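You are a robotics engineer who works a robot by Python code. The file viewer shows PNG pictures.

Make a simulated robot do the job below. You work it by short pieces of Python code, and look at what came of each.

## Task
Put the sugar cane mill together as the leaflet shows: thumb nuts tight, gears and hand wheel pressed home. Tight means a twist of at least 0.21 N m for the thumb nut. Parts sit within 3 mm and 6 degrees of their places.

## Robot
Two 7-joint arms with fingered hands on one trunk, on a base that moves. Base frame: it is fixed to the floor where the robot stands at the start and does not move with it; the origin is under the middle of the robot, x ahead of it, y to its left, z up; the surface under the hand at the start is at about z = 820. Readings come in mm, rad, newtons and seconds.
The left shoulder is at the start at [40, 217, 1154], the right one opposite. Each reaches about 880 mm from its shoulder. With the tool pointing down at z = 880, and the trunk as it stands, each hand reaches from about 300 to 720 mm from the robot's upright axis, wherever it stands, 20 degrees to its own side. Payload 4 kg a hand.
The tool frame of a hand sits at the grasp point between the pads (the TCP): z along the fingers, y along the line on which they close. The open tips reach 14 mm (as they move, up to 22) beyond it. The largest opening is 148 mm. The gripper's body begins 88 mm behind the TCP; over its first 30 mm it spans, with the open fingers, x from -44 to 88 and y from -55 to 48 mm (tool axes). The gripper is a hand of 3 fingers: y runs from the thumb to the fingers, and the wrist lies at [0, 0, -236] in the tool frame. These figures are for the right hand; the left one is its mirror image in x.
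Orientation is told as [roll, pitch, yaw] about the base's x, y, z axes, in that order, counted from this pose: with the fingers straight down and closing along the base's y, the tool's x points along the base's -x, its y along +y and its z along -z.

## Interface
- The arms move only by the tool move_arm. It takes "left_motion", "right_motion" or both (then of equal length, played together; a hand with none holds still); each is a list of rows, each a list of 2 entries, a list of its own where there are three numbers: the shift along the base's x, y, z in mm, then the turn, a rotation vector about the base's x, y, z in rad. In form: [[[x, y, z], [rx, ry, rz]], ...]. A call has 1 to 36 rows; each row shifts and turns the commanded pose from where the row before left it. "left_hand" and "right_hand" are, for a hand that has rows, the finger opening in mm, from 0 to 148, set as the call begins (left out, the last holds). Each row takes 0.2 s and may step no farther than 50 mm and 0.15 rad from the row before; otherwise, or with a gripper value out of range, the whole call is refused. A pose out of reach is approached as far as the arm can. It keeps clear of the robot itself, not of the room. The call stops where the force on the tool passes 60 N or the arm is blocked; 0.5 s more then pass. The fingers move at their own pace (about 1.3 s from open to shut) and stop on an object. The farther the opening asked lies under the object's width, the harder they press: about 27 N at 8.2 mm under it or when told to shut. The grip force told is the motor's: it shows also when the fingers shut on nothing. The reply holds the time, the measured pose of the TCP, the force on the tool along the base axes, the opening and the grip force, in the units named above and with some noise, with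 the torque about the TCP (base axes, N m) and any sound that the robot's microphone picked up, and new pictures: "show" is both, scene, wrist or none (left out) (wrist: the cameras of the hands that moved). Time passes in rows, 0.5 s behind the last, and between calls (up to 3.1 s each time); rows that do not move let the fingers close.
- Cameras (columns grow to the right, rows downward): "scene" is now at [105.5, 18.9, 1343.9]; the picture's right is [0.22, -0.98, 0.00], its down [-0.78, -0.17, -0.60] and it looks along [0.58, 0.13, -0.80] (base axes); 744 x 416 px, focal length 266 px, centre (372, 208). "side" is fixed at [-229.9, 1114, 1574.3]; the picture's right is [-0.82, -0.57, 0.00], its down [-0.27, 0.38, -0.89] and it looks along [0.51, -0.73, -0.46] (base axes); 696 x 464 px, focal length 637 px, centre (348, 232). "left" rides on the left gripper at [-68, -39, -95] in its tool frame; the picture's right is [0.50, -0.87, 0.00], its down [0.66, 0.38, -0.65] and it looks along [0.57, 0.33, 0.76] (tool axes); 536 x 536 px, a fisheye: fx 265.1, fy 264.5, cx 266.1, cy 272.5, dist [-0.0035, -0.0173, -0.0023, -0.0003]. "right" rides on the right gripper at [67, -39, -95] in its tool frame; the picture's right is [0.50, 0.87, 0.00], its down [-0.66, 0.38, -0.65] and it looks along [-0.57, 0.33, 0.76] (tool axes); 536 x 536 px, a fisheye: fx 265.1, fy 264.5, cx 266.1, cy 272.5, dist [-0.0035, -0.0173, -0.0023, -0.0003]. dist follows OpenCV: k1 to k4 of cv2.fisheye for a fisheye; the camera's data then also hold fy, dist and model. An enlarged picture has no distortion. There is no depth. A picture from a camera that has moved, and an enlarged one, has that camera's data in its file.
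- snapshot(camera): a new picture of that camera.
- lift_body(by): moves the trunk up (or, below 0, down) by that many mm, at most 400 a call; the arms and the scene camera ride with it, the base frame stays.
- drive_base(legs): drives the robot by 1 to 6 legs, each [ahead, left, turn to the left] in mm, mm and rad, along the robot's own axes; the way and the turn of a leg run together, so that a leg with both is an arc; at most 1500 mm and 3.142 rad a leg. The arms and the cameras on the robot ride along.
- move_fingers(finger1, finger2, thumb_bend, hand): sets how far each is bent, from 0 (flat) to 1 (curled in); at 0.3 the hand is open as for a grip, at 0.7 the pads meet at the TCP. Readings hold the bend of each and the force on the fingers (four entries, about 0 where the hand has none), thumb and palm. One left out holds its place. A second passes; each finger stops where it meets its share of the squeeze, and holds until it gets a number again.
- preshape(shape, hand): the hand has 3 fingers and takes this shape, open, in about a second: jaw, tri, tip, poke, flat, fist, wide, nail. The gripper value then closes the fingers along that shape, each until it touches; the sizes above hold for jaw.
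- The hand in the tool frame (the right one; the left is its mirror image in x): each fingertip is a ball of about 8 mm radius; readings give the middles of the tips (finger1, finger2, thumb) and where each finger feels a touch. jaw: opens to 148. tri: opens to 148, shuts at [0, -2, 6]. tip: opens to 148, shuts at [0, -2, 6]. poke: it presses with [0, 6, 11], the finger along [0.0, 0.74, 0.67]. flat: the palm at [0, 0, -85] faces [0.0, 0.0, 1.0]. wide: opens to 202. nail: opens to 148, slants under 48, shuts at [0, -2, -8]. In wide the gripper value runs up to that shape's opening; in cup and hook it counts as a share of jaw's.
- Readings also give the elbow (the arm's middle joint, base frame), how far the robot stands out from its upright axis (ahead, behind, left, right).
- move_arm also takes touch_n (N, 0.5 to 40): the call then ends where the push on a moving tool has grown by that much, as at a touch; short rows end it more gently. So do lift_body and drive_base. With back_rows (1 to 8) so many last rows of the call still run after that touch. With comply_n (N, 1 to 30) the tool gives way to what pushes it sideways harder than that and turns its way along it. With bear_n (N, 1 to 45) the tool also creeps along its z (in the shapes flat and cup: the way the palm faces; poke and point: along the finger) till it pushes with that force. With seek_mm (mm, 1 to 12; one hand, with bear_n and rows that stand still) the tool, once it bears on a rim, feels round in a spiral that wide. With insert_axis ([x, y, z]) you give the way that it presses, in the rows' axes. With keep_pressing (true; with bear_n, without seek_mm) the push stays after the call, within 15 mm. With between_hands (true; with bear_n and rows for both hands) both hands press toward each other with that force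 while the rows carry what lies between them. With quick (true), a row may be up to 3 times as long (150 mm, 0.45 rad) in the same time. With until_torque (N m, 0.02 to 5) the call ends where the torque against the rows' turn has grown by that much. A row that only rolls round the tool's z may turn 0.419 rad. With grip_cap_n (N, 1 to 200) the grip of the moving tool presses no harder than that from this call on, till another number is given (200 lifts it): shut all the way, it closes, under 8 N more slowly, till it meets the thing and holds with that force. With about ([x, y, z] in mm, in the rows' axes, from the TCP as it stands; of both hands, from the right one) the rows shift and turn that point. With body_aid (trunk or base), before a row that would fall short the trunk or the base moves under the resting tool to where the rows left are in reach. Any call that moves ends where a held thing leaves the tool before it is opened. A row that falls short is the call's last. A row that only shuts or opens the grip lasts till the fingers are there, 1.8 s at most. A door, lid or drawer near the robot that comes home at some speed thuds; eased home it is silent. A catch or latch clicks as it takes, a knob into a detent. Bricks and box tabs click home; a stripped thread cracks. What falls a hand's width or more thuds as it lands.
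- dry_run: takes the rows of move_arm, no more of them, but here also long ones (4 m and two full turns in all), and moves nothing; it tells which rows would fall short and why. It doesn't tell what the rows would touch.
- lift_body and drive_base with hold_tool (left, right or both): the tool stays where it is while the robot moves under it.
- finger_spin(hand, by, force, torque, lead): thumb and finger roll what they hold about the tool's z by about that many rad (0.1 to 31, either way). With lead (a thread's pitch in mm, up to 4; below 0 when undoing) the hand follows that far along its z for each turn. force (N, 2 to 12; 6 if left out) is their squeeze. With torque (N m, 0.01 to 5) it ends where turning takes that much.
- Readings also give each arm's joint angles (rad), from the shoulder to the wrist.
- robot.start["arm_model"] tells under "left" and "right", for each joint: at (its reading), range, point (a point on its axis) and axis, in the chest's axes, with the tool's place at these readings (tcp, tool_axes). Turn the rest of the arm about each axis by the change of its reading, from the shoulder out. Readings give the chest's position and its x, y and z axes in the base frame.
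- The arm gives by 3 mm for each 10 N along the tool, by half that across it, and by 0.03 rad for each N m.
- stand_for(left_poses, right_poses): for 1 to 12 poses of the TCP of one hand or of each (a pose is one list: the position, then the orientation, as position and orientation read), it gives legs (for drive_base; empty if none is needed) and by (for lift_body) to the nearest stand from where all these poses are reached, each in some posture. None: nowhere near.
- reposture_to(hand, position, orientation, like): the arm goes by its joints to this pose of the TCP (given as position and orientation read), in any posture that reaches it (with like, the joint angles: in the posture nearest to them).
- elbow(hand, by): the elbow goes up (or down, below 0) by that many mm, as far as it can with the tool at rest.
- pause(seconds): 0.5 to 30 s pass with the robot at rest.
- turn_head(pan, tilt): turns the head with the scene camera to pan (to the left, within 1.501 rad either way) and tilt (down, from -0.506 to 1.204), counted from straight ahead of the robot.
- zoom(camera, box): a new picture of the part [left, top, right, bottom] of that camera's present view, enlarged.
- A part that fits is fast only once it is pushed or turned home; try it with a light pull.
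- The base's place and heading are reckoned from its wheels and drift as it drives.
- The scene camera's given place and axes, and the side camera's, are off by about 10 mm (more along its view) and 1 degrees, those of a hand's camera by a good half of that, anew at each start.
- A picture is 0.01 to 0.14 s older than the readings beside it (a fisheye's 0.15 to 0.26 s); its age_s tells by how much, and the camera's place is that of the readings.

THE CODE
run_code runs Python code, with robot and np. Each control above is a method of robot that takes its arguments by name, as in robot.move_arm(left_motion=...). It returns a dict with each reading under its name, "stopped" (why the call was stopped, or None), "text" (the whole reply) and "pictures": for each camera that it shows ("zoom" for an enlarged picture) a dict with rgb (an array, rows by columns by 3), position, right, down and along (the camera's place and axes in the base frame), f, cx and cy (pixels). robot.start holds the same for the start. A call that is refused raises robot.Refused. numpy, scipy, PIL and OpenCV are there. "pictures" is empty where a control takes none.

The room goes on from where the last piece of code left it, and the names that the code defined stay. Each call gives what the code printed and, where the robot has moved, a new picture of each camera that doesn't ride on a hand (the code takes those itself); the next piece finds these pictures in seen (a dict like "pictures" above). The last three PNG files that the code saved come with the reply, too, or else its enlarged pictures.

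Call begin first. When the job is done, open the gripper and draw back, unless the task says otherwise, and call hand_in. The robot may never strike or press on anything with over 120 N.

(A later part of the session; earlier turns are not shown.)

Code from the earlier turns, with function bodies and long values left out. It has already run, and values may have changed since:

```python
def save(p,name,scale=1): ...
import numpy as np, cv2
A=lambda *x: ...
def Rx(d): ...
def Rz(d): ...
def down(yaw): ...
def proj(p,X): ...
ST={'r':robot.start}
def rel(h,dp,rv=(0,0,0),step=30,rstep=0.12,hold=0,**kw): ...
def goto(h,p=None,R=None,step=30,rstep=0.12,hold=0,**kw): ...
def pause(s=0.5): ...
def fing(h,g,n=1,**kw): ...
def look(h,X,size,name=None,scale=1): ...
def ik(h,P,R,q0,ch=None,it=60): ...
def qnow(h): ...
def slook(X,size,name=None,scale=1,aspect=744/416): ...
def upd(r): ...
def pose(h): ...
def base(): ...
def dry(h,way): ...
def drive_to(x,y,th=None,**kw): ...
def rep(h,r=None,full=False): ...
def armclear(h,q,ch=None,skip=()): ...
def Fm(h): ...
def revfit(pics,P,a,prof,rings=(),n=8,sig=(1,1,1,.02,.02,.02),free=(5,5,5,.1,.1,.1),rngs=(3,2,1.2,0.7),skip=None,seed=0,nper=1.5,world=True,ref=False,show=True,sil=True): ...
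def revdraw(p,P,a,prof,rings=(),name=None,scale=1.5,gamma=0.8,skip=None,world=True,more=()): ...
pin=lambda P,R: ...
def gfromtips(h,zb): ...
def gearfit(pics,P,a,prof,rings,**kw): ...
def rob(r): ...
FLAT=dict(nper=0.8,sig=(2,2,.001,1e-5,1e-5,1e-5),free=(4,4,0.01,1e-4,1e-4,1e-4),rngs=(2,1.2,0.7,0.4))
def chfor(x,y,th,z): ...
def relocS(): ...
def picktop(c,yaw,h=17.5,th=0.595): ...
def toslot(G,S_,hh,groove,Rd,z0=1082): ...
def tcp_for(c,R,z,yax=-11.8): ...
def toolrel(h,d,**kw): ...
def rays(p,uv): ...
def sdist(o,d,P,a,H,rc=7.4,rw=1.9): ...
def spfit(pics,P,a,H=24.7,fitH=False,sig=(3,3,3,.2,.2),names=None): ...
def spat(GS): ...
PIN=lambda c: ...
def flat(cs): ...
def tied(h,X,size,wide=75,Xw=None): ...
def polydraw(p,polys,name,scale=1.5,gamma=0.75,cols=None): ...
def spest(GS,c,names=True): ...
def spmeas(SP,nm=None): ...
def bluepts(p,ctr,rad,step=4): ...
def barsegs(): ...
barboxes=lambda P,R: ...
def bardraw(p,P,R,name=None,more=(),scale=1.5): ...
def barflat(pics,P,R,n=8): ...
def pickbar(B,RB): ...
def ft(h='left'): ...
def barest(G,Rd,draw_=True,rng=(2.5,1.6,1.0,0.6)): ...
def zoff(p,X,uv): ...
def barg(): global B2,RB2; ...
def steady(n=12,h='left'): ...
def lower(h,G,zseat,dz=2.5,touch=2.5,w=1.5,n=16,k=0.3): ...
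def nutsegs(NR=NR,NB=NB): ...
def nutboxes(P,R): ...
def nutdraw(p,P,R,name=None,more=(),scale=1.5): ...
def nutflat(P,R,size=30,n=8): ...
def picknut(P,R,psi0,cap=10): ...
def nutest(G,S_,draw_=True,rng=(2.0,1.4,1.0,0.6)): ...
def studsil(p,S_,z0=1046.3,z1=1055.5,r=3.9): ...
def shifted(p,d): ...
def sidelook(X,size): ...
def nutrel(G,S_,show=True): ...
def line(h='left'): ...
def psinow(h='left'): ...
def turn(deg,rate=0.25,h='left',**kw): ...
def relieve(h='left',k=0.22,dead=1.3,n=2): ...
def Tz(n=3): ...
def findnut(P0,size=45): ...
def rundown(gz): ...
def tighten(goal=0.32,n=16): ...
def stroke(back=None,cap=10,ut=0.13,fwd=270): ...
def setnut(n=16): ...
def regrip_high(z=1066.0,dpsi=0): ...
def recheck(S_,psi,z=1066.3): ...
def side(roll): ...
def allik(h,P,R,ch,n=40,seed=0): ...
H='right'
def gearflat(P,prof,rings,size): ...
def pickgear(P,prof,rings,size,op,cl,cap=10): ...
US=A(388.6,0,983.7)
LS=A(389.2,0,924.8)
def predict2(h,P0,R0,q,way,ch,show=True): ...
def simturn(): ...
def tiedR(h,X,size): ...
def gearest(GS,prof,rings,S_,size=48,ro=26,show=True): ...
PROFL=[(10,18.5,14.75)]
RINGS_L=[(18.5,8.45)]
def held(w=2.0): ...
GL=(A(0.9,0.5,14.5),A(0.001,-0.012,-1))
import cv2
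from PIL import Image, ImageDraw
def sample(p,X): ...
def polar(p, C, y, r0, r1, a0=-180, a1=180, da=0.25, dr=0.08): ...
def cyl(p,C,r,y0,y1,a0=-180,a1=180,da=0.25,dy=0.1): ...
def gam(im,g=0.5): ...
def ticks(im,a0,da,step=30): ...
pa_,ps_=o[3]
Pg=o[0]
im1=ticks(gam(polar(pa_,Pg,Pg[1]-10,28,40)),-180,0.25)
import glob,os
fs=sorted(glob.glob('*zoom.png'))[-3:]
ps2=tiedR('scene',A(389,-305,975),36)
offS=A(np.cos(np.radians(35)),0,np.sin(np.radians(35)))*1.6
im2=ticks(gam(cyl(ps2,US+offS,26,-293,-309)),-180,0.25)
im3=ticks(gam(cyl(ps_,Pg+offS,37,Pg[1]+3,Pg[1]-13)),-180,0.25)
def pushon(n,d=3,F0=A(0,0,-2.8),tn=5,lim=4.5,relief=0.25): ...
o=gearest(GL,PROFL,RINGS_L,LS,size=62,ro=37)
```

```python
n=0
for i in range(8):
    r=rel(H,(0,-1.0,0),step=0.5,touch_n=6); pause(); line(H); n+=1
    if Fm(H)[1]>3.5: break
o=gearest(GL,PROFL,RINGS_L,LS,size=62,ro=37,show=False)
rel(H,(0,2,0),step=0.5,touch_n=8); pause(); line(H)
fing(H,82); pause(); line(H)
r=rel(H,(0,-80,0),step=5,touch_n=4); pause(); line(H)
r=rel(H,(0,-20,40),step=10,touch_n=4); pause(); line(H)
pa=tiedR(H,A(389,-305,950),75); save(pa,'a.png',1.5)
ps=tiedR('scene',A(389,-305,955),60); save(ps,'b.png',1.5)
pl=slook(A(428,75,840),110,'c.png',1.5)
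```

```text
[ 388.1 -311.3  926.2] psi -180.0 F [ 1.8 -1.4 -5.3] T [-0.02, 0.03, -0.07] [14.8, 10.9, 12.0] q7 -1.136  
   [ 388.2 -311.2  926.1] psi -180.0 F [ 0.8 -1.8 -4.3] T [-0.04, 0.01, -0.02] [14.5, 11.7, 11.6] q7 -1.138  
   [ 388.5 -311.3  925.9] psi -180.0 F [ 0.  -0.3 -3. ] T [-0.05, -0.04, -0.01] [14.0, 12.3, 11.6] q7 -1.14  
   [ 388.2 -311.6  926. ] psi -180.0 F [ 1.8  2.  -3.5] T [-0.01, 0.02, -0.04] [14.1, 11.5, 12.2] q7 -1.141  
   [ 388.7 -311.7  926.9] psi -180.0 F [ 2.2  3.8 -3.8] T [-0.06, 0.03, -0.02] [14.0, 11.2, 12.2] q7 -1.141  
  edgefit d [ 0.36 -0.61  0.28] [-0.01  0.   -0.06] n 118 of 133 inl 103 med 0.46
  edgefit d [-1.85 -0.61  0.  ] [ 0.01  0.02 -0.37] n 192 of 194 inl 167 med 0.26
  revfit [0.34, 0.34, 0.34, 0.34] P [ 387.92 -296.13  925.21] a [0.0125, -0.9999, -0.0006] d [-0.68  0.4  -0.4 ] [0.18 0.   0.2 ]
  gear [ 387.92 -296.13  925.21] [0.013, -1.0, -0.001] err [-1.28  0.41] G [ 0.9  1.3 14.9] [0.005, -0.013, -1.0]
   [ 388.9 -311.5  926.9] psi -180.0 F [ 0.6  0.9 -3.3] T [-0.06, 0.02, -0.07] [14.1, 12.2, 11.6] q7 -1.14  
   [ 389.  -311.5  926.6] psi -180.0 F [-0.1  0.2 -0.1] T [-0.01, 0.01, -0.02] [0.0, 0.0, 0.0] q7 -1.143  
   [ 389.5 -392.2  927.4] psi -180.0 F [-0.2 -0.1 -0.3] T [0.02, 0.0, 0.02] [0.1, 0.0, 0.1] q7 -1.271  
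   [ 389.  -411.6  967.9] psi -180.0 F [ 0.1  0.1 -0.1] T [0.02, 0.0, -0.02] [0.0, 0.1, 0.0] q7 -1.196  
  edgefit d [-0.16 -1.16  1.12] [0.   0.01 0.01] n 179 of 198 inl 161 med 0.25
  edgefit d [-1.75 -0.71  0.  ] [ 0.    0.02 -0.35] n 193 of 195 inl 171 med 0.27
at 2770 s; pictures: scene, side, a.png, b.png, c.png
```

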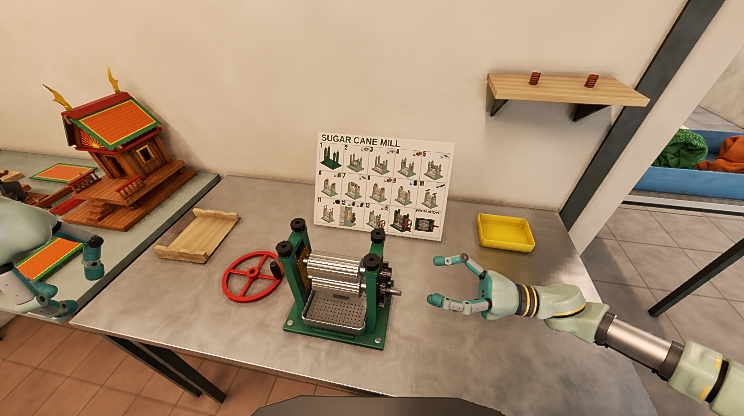

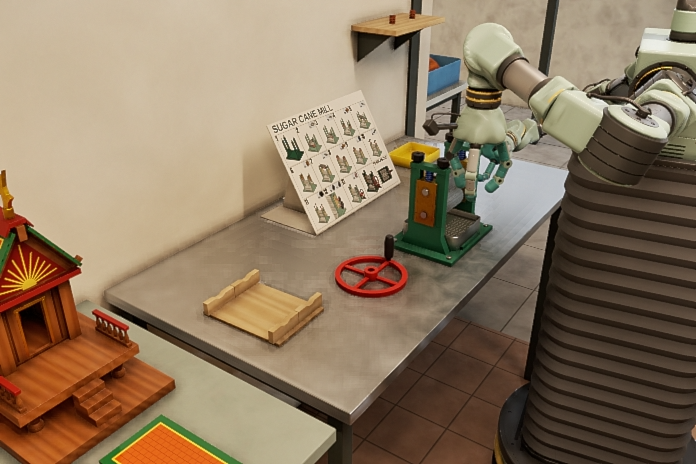

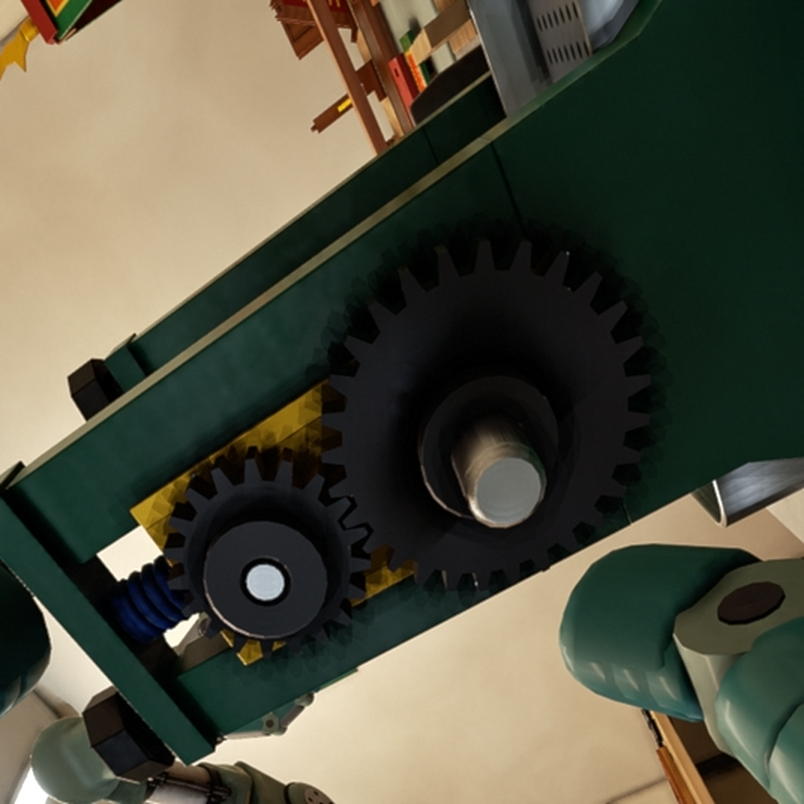

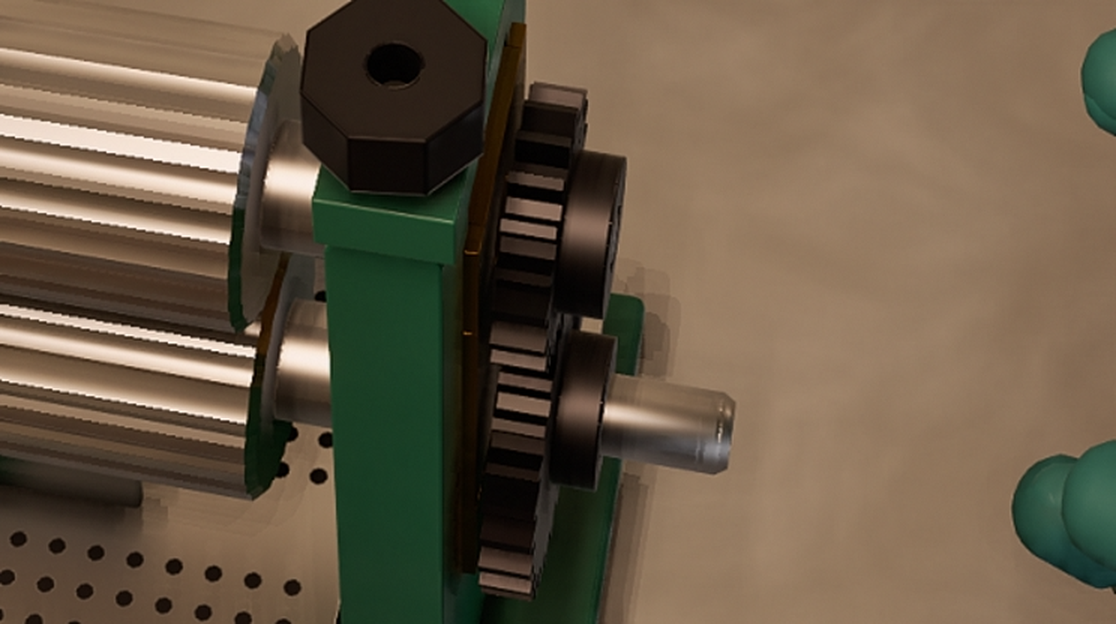

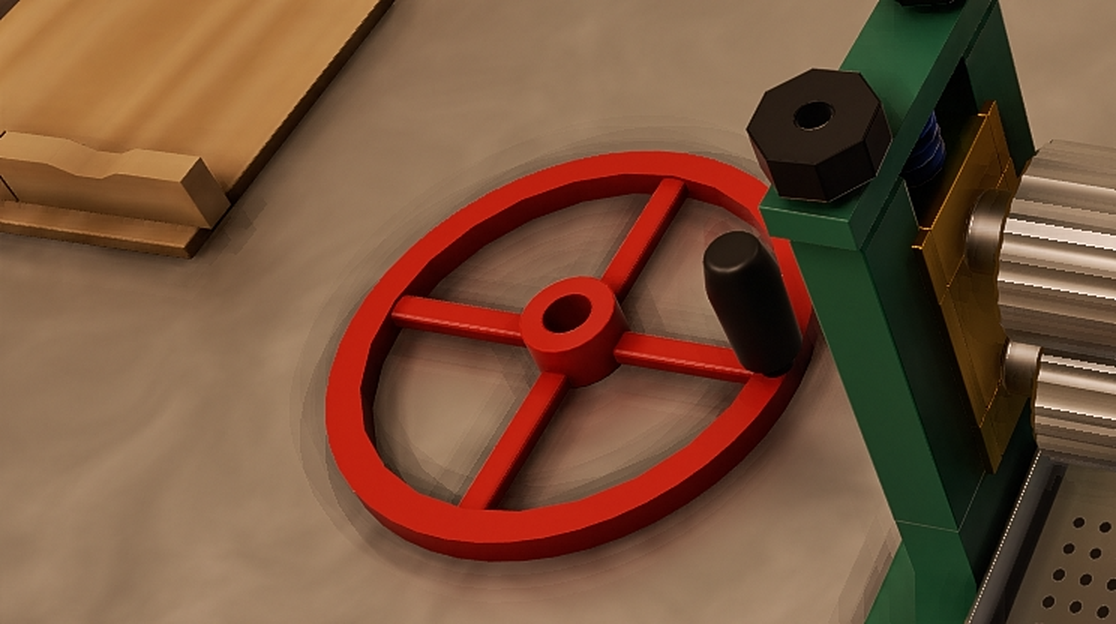

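```python
r=goto(H,A(390,-450,1000),side(30),step=20,rstep=0.1); line(H)
upd(robot.preshape(shape='wide',hand=H)); rep(H,full=True)
ims=[]
for g in (190,160):
    fing(H,g); pause(); rep(H,full=True)
    ims.append(slook(A(390,-490,1000),125))
save(ims[0],'a.png',1.5); save(ims[1],'b.png',1.5)
pl=slook(A(690,-330,860),75,'c.png',1.5)
```

```text
[ 389.6 -449.8 1001.1] psi 180.0 F [ 0.5 -0.1 -0.2] T [0.02, 0.02, 0.01] [0.1, 0.0, 0.0] q7 -1.611  
right pos [ 389.8 -449.5 1001. ] z [-0.0, 1.0, -0.002] x [ 0.87 -0.   -0.5 ] F [0.2, -0.8, 0.8] T [0.02, 0.01, -0.02] gap 177.7 grip 0.1 stop: None
   tips [[93.9, 55.0, -10.6], [-93.8, 54.3, -11.3], [0.7, -106.7, -10.2]] ff [0.0, 0.0, 0.0, 0.1] bend [0.05, 0.06, 0.26] touch None 
   q [0.461, 1.042, -0.881, 1.759, -0.583, 0.96, -1.611] elb [ 176. -854. 1082.]
right pos [ 389.8 -449.4 1001. ] z [-0.0, 1.0, -0.002] x [ 0.87 -0.   -0.5 ] F [0.18, -0.25, 0.16] T [0.01, 0.02, 0.0] gap 188.9 grip 0.1 stop: None
   tips [[89.3, 52.2, -8.4], [-88.0, 50.8, -7.2], [0.5, -103.5, -8.5]] ff [0.0, 0.0, 0.1, 0.0] bend [0.11, 0.13, 0.07] touch None 
   q [0.463, 1.042, -0.881, 1.759, -0.583, 0.96, -1.611] elb [ 176. -854. 1082.]
right pos [ 389.8 -449.5 1001. ] z [-0.0, 1.0, -0.002] x [ 0.87 -0.   -0.5 ] F [-0.28, -0.76, -0.07] T [0.0, 0.02, -0.02] gap 160.1 grip 0.1 stop: None
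   tips [[76.1, 44.1, 2.5], [-75.8, 44.2, 1.8], [-0.4, -88.5, 3.1]] ff [0.2, 0.0, 0.0, 0.0] bend [0.25, 0.25, 0.23] touch None 
   q [0.463, 1.042, -0.881, 1.759, -0.583, 0.96, -1.611] elb [ 176. -854. 1082.]
at 2776 s; pictures: scene, side, a.png, b.png, c.png
```

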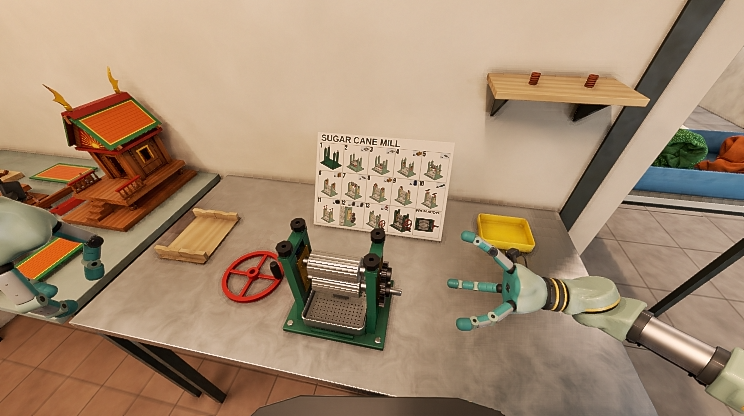

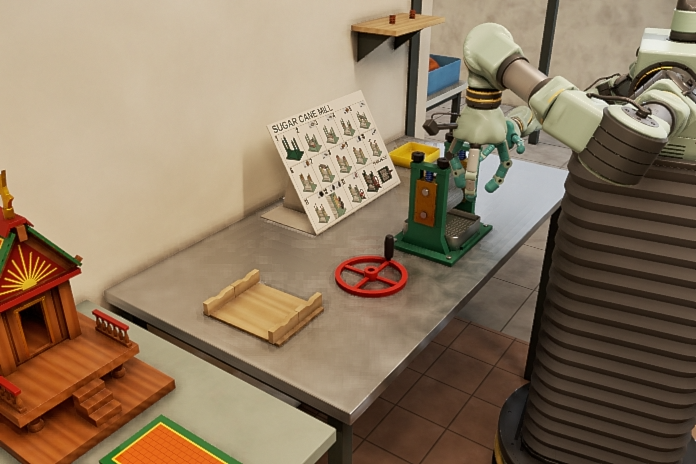

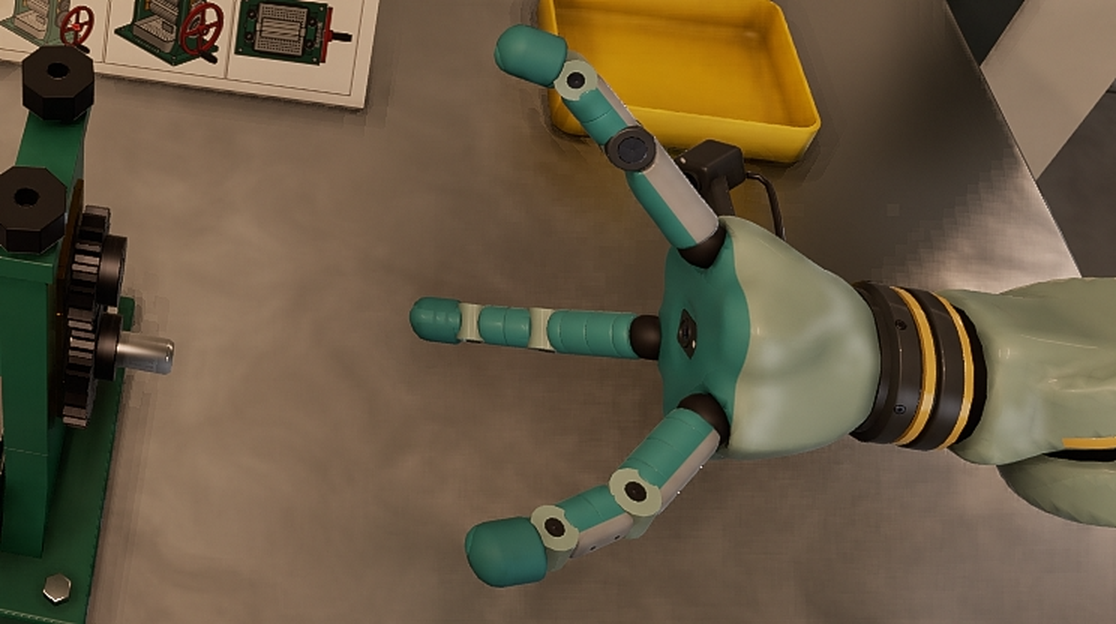

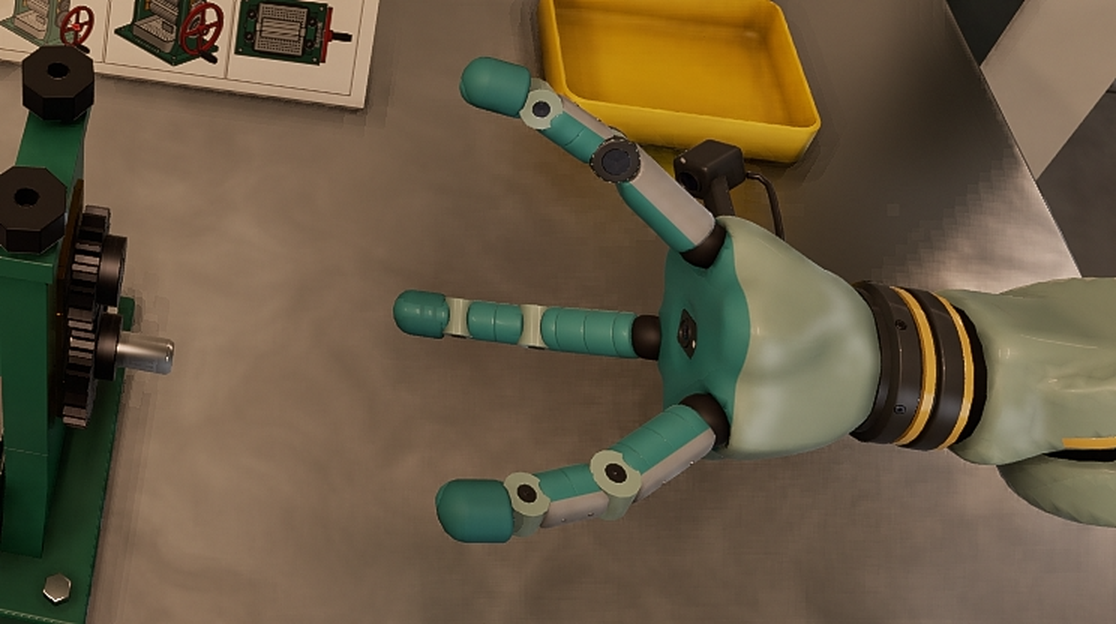

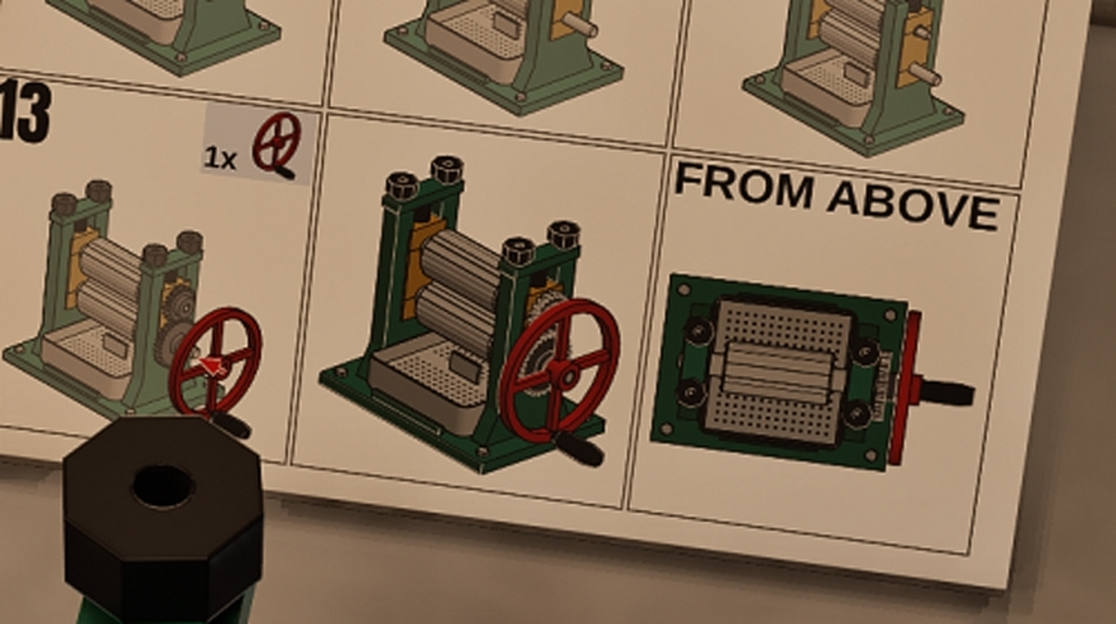

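```python
upd(robot.preshape(shape='jaw',hand=H)); fing(H,60)
WH=A(428,75,820.6)
qd=np.array([1.83,0.48,-2.16,1.77,-1.76,1.27,-0.57])
for (x,y,th) in ((-60,-100,20),(-60,0,10),(-60,50,10),(-60,0,20),(-60,-50,30),(-60,-150,30)):
  for z in (1290,):
    ch=chfor(x,y,th,z); print((x,y,th,z))
    Ps=A(x,y,0)+Rz(th-10.1)@(A(450,-430,1110)-A(-62,-369.4,0)); Rs=Rz(th-10.1)@down(180)
    q,e=ik(H,Ps,Rs,qd,ch)
    way=[(A(428,75,1110),down(180)),(A(428,75,835),down(180)),(A(428,75,1110),down(180)),(A(400,-200,1110),down(180)),(A(400,-440,1110),down(180)),(A(400,-440,880),down(180))]
    predict2(H,Ps,Rs,q,way,ch)
```

```text
(-60, -100, 20, 1290)
   -> [ 428.   75. 1110.] [ 1.96  0.12 -2.02  1.44 -1.55  1.5  -0.5 ] err 0.000 (136, 'palm', 'nuts') margin 0.52
   -> [428.  75. 835.] [ 1.44  0.02 -2.18  1.2  -1.77  1.13 -0.35] err 0.000 (42, 'palm', 'crank') margin 0.39
   -> [ 428.   75. 1110.] [ 1.96  0.12 -2.02  1.44 -1.55  1.5  -0.5 ] err 0.000 (57, 'palm', 'crank') margin 0.52
   -> [ 400. -200. 1110.] [ 2.21  0.85 -2.23  2.17 -1.72  1.46 -0.51] err 0.000 (130, 'palm', 'nuts') margin 0.34
   -> [ 400. -440. 1110.] [ 2.76  1.61 -2.53  2.1  -2.29  2.25 -1.51] err 0.001 (130, 'palm', 'nuts') margin 0.04
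   -> [ 400. -440.  880.] [ 1.86  1.41 -2.55  1.96 -2.12  1.09 -0.91] err 0.001 (93, 'wrist', 'nuts') margin 0.02
(-60, 0, 10, 1290)
   -> [ 428.   75. 1110.] [ 1.98  0.17 -2.01  1.58 -1.57  1.47 -0.58] err 0.000 (138, 'palm', 'nuts') margin 0.56
   -> [428.  75. 835.] [ 1.46  0.07 -2.19  1.34 -1.83  1.1  -0.39] err 0.000 (42, 'palm', 'crank') margin 0.37
   -> [ 428.   75. 1110.] [ 1.98  0.17 -2.01  1.58 -1.56  1.46 -0.58] err 0.000 (57, 'palm', 'crank') margin 0.56
   -> [ 400. -200. 1110.] [ 2.22  0.88 -2.26  2.08 -1.72  1.48 -0.81] err 0.000 (130, 'palm', 'nuts') margin 0.30
   -> [ 400. -440. 1110.] [ 2.58  1.41 -2.55  1.82 -2.04  1.91 -1.67] err 0.001 (130, 'palm', 'nuts') margin 0.02
   -> [ 400. -440.  880.] [ 1.82  1.27 -2.53  1.68 -1.84  1.   -1.28] err 0.001 (93, 'wrist', 'nuts') margin 0.04
(-60, 50, 10, 1290)
   -> [ 428.   75. 1110.] [ 2.01  0.3  -2.03  1.7  -1.59  1.45 -0.58] err 0.000 (157, 'palm', 'nuts') margin 0.53
   -> [428.  75. 835.] [ 1.48  0.19 -2.21  1.48 -1.9   1.07 -0.36] err 0.000 (42, 'palm', 'crank') margin 0.36
   -> [ 428.   75. 1110.] [ 2.01  0.3  -2.04  1.7  -1.59  1.44 -0.58] err 0.000 (57, 'palm', 'crank') margin 0.53
   -> [ 400. -200. 1110.] [ 2.29  1.01 -2.34  2.08 -1.76  1.53 -0.96] err 0.000 (130, 'palm', 'nuts') margin 0.22
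   -> [ 400. -440. 1110.] [ 2.63  1.47 -2.55  1.69 -2.15  2.01 -1.89] err 0.001 (130, 'palm', 'nuts') margin 0.02
   -> [ 400. -440.  880.] [ 1.83  1.32 -2.54  1.56 -1.74  1.01 -1.49] err 0.001 (93, 'wrist', 'nuts') margin 0.03
(-60, 0, 20, 1290)
   -> [ 428.   75. 1110.] [ 2.02  0.39 -2.06  1.76 -1.6   1.44 -0.44] err 0.000 (178, 'palm', 'nuts') margin 0.51
   -> [428.  75. 835.] [ 1.49  0.28 -2.22  1.53 -1.92  1.06 -0.2 ] err 0.000 (42, 'palm', 'crank') margin 0.35
   -> [ 428.   75. 1110.] [ 2.03  0.39 -2.06  1.76 -1.6   1.44 -0.44] err 0.000 (57, 'palm', 'crank') margin 0.50
   -> [ 400. -200. 1110.] [ 2.4   1.14 -2.4   2.22 -1.83  1.61 -0.78] err 0.000 (130, 'palm', 'nuts') margin 0.16
   -> [ 400. -440. 1110.] [ 2.52  1.79 -2.14  1.9  -2.7   2.61 -2.14] err 0.001 (130, 'palm', 'nuts') margin 0.16
   -> [ 400. -440.  880.] [ 1.98  1.64 -2.55  1.77 -2.06  1.2  -1.36] err 0.119 (93, 'wrist', 'nuts') margin 0.02
(-60, -50, 30, 1290)
   -> [ 428.   75. 1110.] [ 2.04  0.48 -2.09  1.79 -1.62  1.45 -0.32] err 0.000 (194, 'palm', 'nuts') margin 0.48
   -> [428.  75. 835.] [ 1.49  0.37 -2.22  1.57 -1.94  1.04 -0.08] err 0.000 (42, 'palm', 'crank') margin 0.34
   -> [ 428.   75. 1110.] [ 2.04  0.48 -2.09  1.79 -1.62  1.44 -0.32] err 0.000 (57, 'palm', 'crank') margin 0.47
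   -> [ 400. -200. 1110.] [ 2.51  1.28 -2.46  2.33 -1.9   1.72 -0.64] err 0.000 (130, 'palm', 'nuts') margin 0.11
   -> [ 400. -440. 1110.] [ 2.16  1.96 -1.72  2.07 -2.75  2.73 -2.1 ] err 0.001 (130, 'palm', 'nuts') margin 0.11
   -> [ 400. -440.  880.] [ 2.52  2.28 -2.45  1.93 -2.84  2.11 -1.89] err 0.001 (93, 'wrist', 'nuts') margin 0.02
(-60, -150, 30, 1290)
   -> [ 428.   75. 1110.] [ 1.96  0.22 -2.05  1.45 -1.56  1.5  -0.41] err 0.000 (148, 'palm', 'nuts') margin 0.52
   -> [428.  75. 835.] [ 1.44  0.12 -2.17  1.21 -1.76  1.12 -0.26] err 0.000 (42, 'palm', 'crank') margin 0.39
   -> [ 428.   75. 1110.] [ 1.96  0.22 -2.05  1.45 -1.55  1.5  -0.41] err 0.000 (57, 'palm', 'crank') margin 0.52
   -> [ 400. -200. 1110.] [ 2.26  0.94 -2.27  2.26 -1.76  1.49 -0.35] err 0.000 (130, 'palm', 'nuts') margin 0.26
   -> [ 400. -440. 1110.] [ 2.55  1.82 -2.15  2.25 -2.61  2.67 -1.65] err 0.001 (130, 'palm', 'nuts') margin 0.19
   -> [ 400. -440.  880.] [ 1.91  1.65 -2.55  2.1  -2.3   1.24 -0.82] err 0.061 (92, 'wrist', 'nuts') margin 0.02
at 2779 s; pictures: scene, side
```

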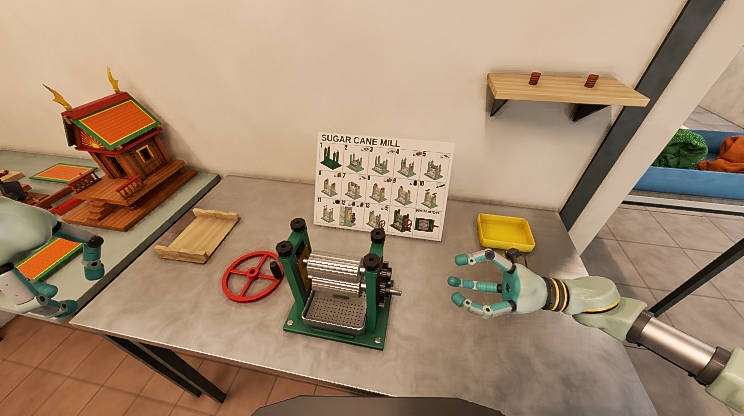

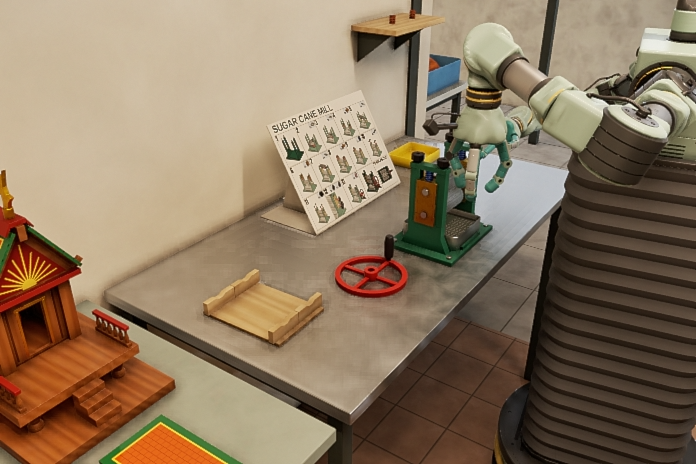

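```python
way=[(A(400,-440,990),side(0)),(A(420,-435,980),Rx(45)@down(180)),(A(440,-435,1000),down(180)),(A(430,-435,1125),down(180)),(A(428,-295,1125),down(180))]
print(dry(H,way)['text'])
for P,R in way:
    r=goto(H,P,R,step=20,rstep=0.08); line(H); print('    q',qnow(H),armclear(H,qnow(H))[:2])
    if r['stopped']: break
print(pose('left')[0], ST['r']['chest position'], ST['r']['stands out'])
```

```text
dry: every row is in reach
every row is in reach
right fingertips at the last pose, as now bent (base frame): [[459.0, -320.0, 1117.0], [395.0, -319.0, 1117.0], [427.0, -262.0, 1117.0]]
   [ 400.7 -441.2  988.1] psi -180.0 F [-0.4 -0.1  1.4] T [0.03, 0.01, 0.0] [0.0, 0.1, 0.1] q7 -2.087  
    q [ 0.43  0.96 -0.8   1.69 -0.7   1.02 -2.09] [(113, 'wrist', 'table'), (115, 'fore', 'table')]
   [ 418.6 -435.6  978.7] psi -180.0 F [ 0.2 -0.1 -0.1] T [-0.04, 0.02, 0.0] [0.0, 0.0, 0.0] q7 -0.932  
    q [ 1.13  1.04 -1.34  1.97 -1.64  0.99 -0.93] [(178, 'cam', 'nuts'), (186, 'palm', 'nuts')]
   [ 441.  -435.3 1001. ] psi -180.0 F [0.6 0.4 0.9] T [-0.01, 0.03, 0.01] [0.0, 0.0, 0.0] q7 -0.705  
    q [ 1.67  0.62 -1.75  1.85 -2.06  1.72 -0.7 ] [(109, 'palm', 'nuts'), (117, 'cam', 'nuts')]
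   [ 429.7 -432.9 1124.5] psi 180.0 F [ 0.   0.  -0.1] T [-0.02, -0.02, 0.03] [0.0, 0.0, 0.1] q7 -0.803  
    q [ 1.91  0.61 -1.69  1.83 -1.91  1.92 -0.8 ] [(187, 'cam', 'nuts'), (190, 'palm', 'nuts')]
   [ 427.6 -297.3 1125.3] psi -180.0 F [0.3 0.5 0.3] T [0.0, -0.01, -0.02] [0.0, 0.0, 0.0] q7 -0.714  
    q [ 1.88  0.25 -1.66  1.56 -1.89  1.91 -0.71] [(147, 'palm', 'nuts'), (151, 'palm', 'mill')]
[ 182.92  118.71 1126.1 ] [-58.5, -365.8, 1247.9] [594.0, 276.0, 648.0, 338.0]
at 2790 s; pictures: scene, side
```

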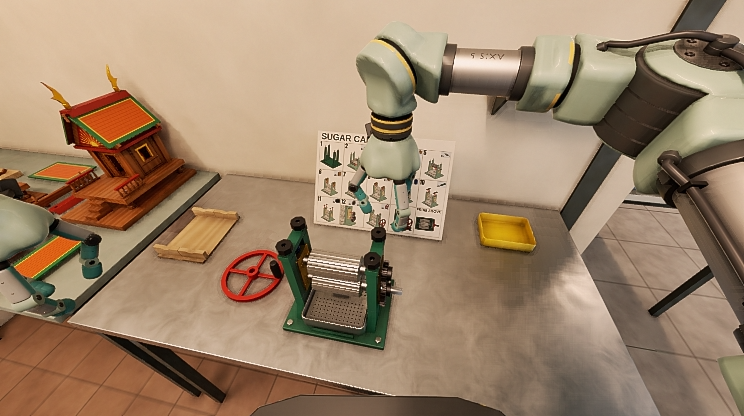

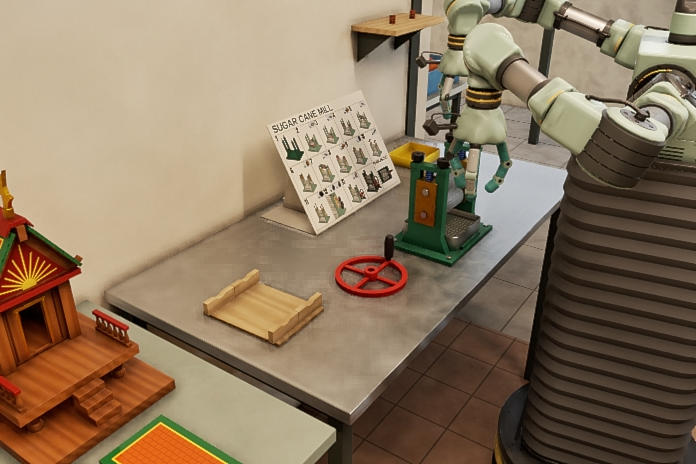

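```python
r=drive_to(-62,0,10); print(ST['r']['stopped'])
upd(robot.turn_head(pan=-0.35,tilt=0.75))
pause(); _=relocS(); print(base()); line(H); print(qnow(H),armclear(H,qnow(H))[:2]); print(pose('left')[0])
```

```text
base -62.6 2.9 10.1 None
None
reloc [701] d [-0.89  1.75] yaw -0.103 resid [0.   0.   0.01]
(np.float64(-63.14949055588698), np.float64(5.785158271196526), np.float64(0.1764207698100063))
   [ 428.4   77.1 1124.2] psi -180.0 F [ 0.2 -0.3  0.1] T [0.03, -0.04, -0.01] [0.0, 0.0, 0.1] q7 -0.714  
[ 1.88  0.25 -1.66  1.56 -1.89  1.91 -0.71] [(212, 'palm', 'nuts'), (217, 'upper', 'nuts')]
[ 182.43  494.72 1125.4 ]
at 2795 s; pictures: scene, side, 4511_zoom.png
```

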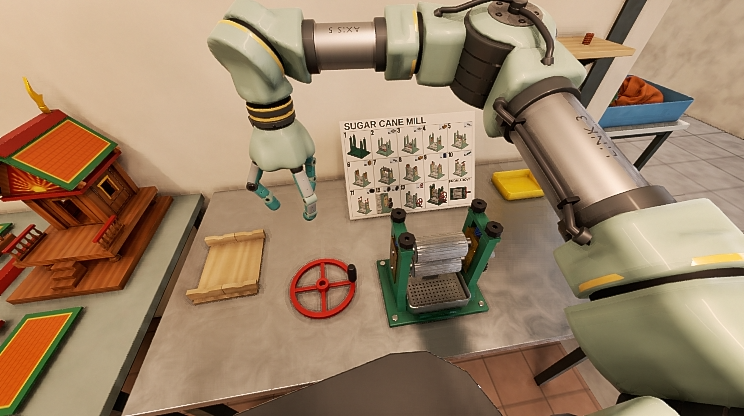

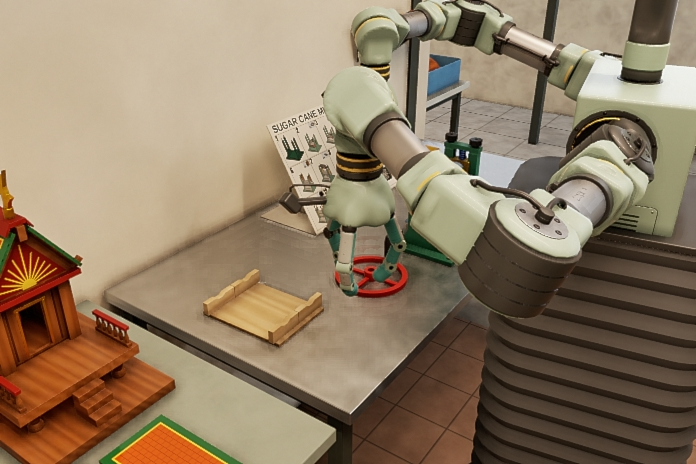

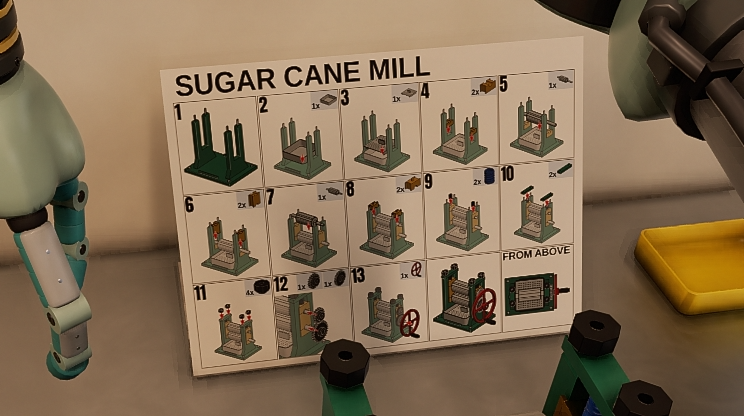

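```python
fing(H,120)
r=goto(H,A(428,75,940),down(180),step=15,touch_n=6); pause(); line(H); print(qnow(H),armclear(H,qnow(H))[:2])
pa=look(H,A(428,70,835),110); ps=slook(A(428,70,840),90)
PROFW=[(0,12,80),(10,24,15)]; RINGS_W=[(24,8),(12,68),(0,68)]
o=revfit([pa],WH,A(0,0,1),PROFW,RINGS_W,**{**FLAT,'rngs':(4,2,1.2,0.7)})
revdraw(pa,o[0],o[1],PROFW,RINGS_W,'a.png')
o2=revfit([ps],WH,A(0,0,1),PROFW,RINGS_W,**{**FLAT,'rngs':(4,2,1.2,0.7)})
revdraw(ps,o2[0],o2[1],PROFW,RINGS_W,'b.png')
```

```text
[429.5  77.7 939.7] psi -180.0 F [-0.2  0.2 -0.3] T [-0.01, 0.0, 0.0] [0.0, 0.0, 0.1] q7 -0.531  
[ 1.55  0.25 -1.77  1.59 -2.09  1.63 -0.53] [(97, 'fore', 'nuts'), (104, 'fore', 'mill')]
  revfit [0.39, 0.39, 0.39, 0.39] P [429.28  73.44 820.61] a [-0.0, -0.0, 1.0] d [ 1.28 -1.56  0.01] [ 0. -0.  0.]
  revfit [0.33, 0.33, 0.33, 0.32] P [427.09  73.06 820.6 ] a [-0.0001, 0.0, 1.0] d [-0.91 -1.94  0.  ] [-0.   -0.01  0.  ]
at 2805 s; pictures: scene, side, a.png, b.png
```

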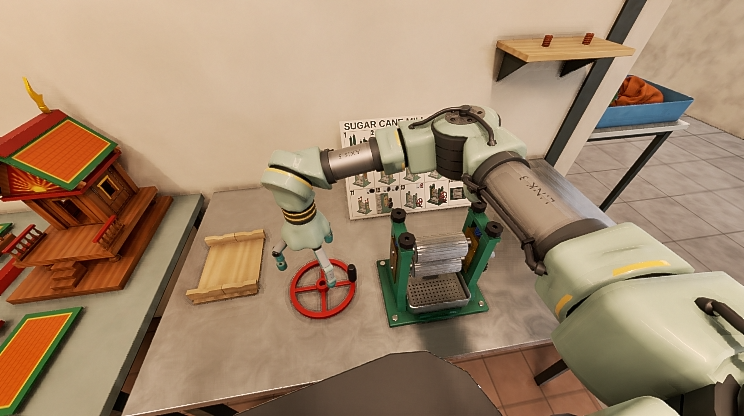

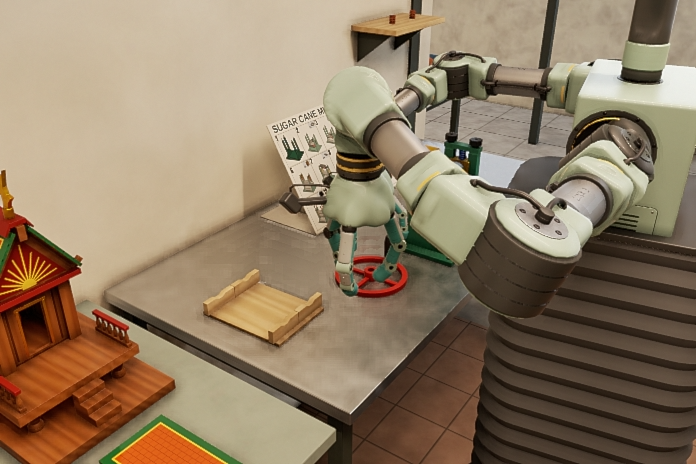

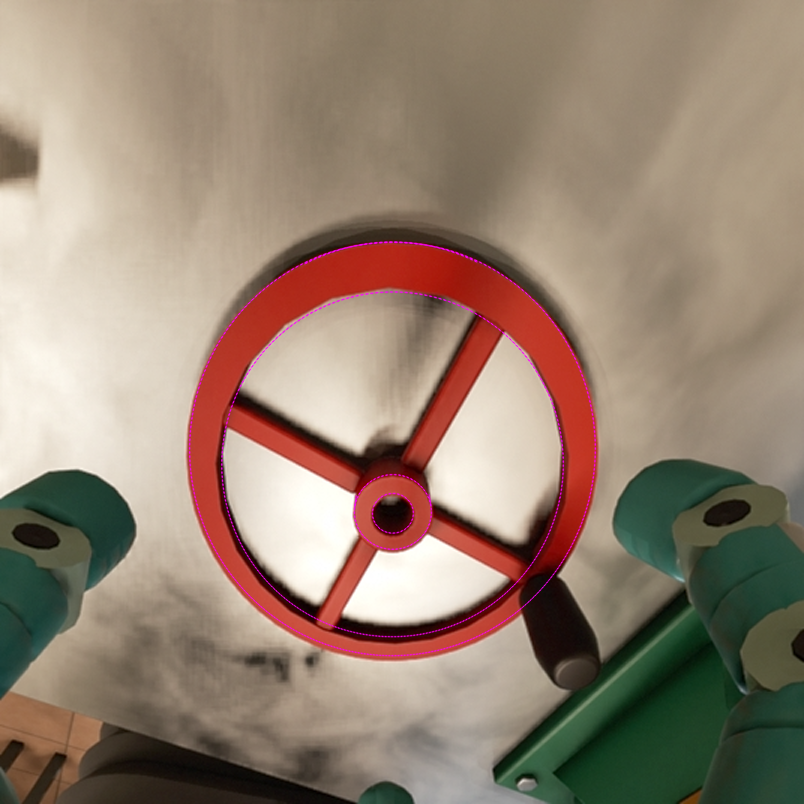

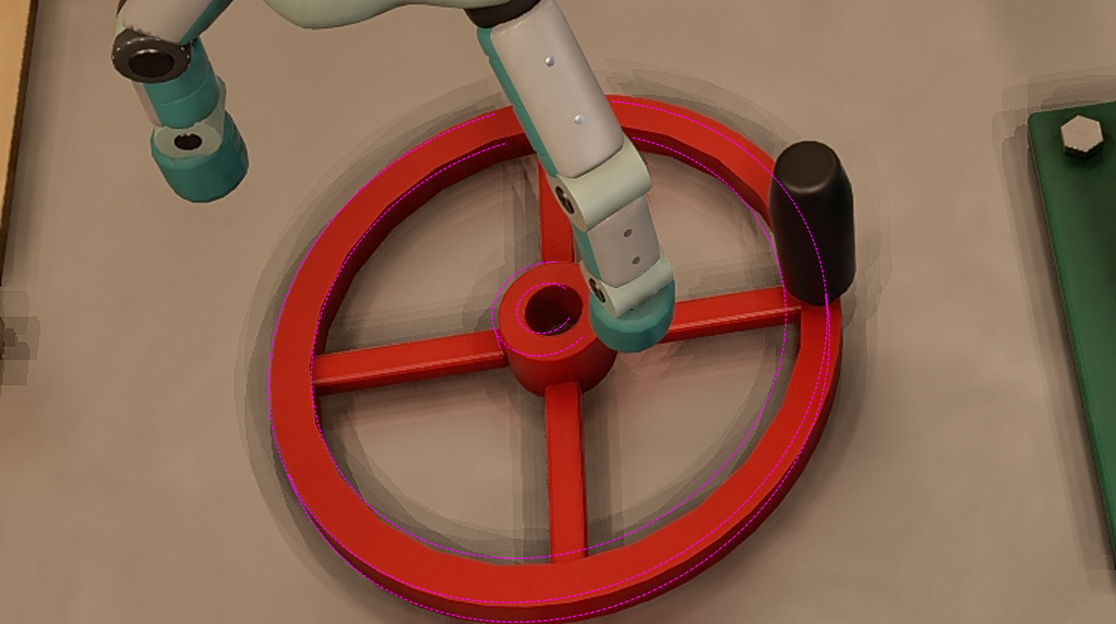

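```python
from scipy.optimize import least_squares
from scipy import ndimage as ndi
def redness(p):
    im=np.asarray(p['rgb']).astype(float); return (im[...,0]-0.5*(im[...,1]+im[...,2]))/(im.sum(-1)/3+15)
def redcontours(p,th=0.75):
    m=(ndi.gaussian_filter(redness(p),0.7)>th).astype(np.uint8)
    cs,_=cv2.findContours(m,cv2.RETR_LIST,cv2.CHAIN_APPROX_NONE)
    return np.vstack([c[:,0,:] for c in cs if len(c)>20]).astype(float),m
ims=[]
for p in (pa,ps):
    rd=redness(p); ims.append(Image.fromarray(np.clip(rd*120,0,255).astype(np.uint8)))
w=sum(i.width for i in ims); M=Image.new('L',(w,536)); M.paste(ims[0],(0,0)); M.paste(ims[1],(ims[0].width,0)); M.save('a.png')
p2=look(H,A(429,73,835),45,'b.png',1.5)
p3=slook(A(400,73,835),42,'c.png',1.5)
```

```text
at 2805 s; pictures: a.png, b.png, c.png
```

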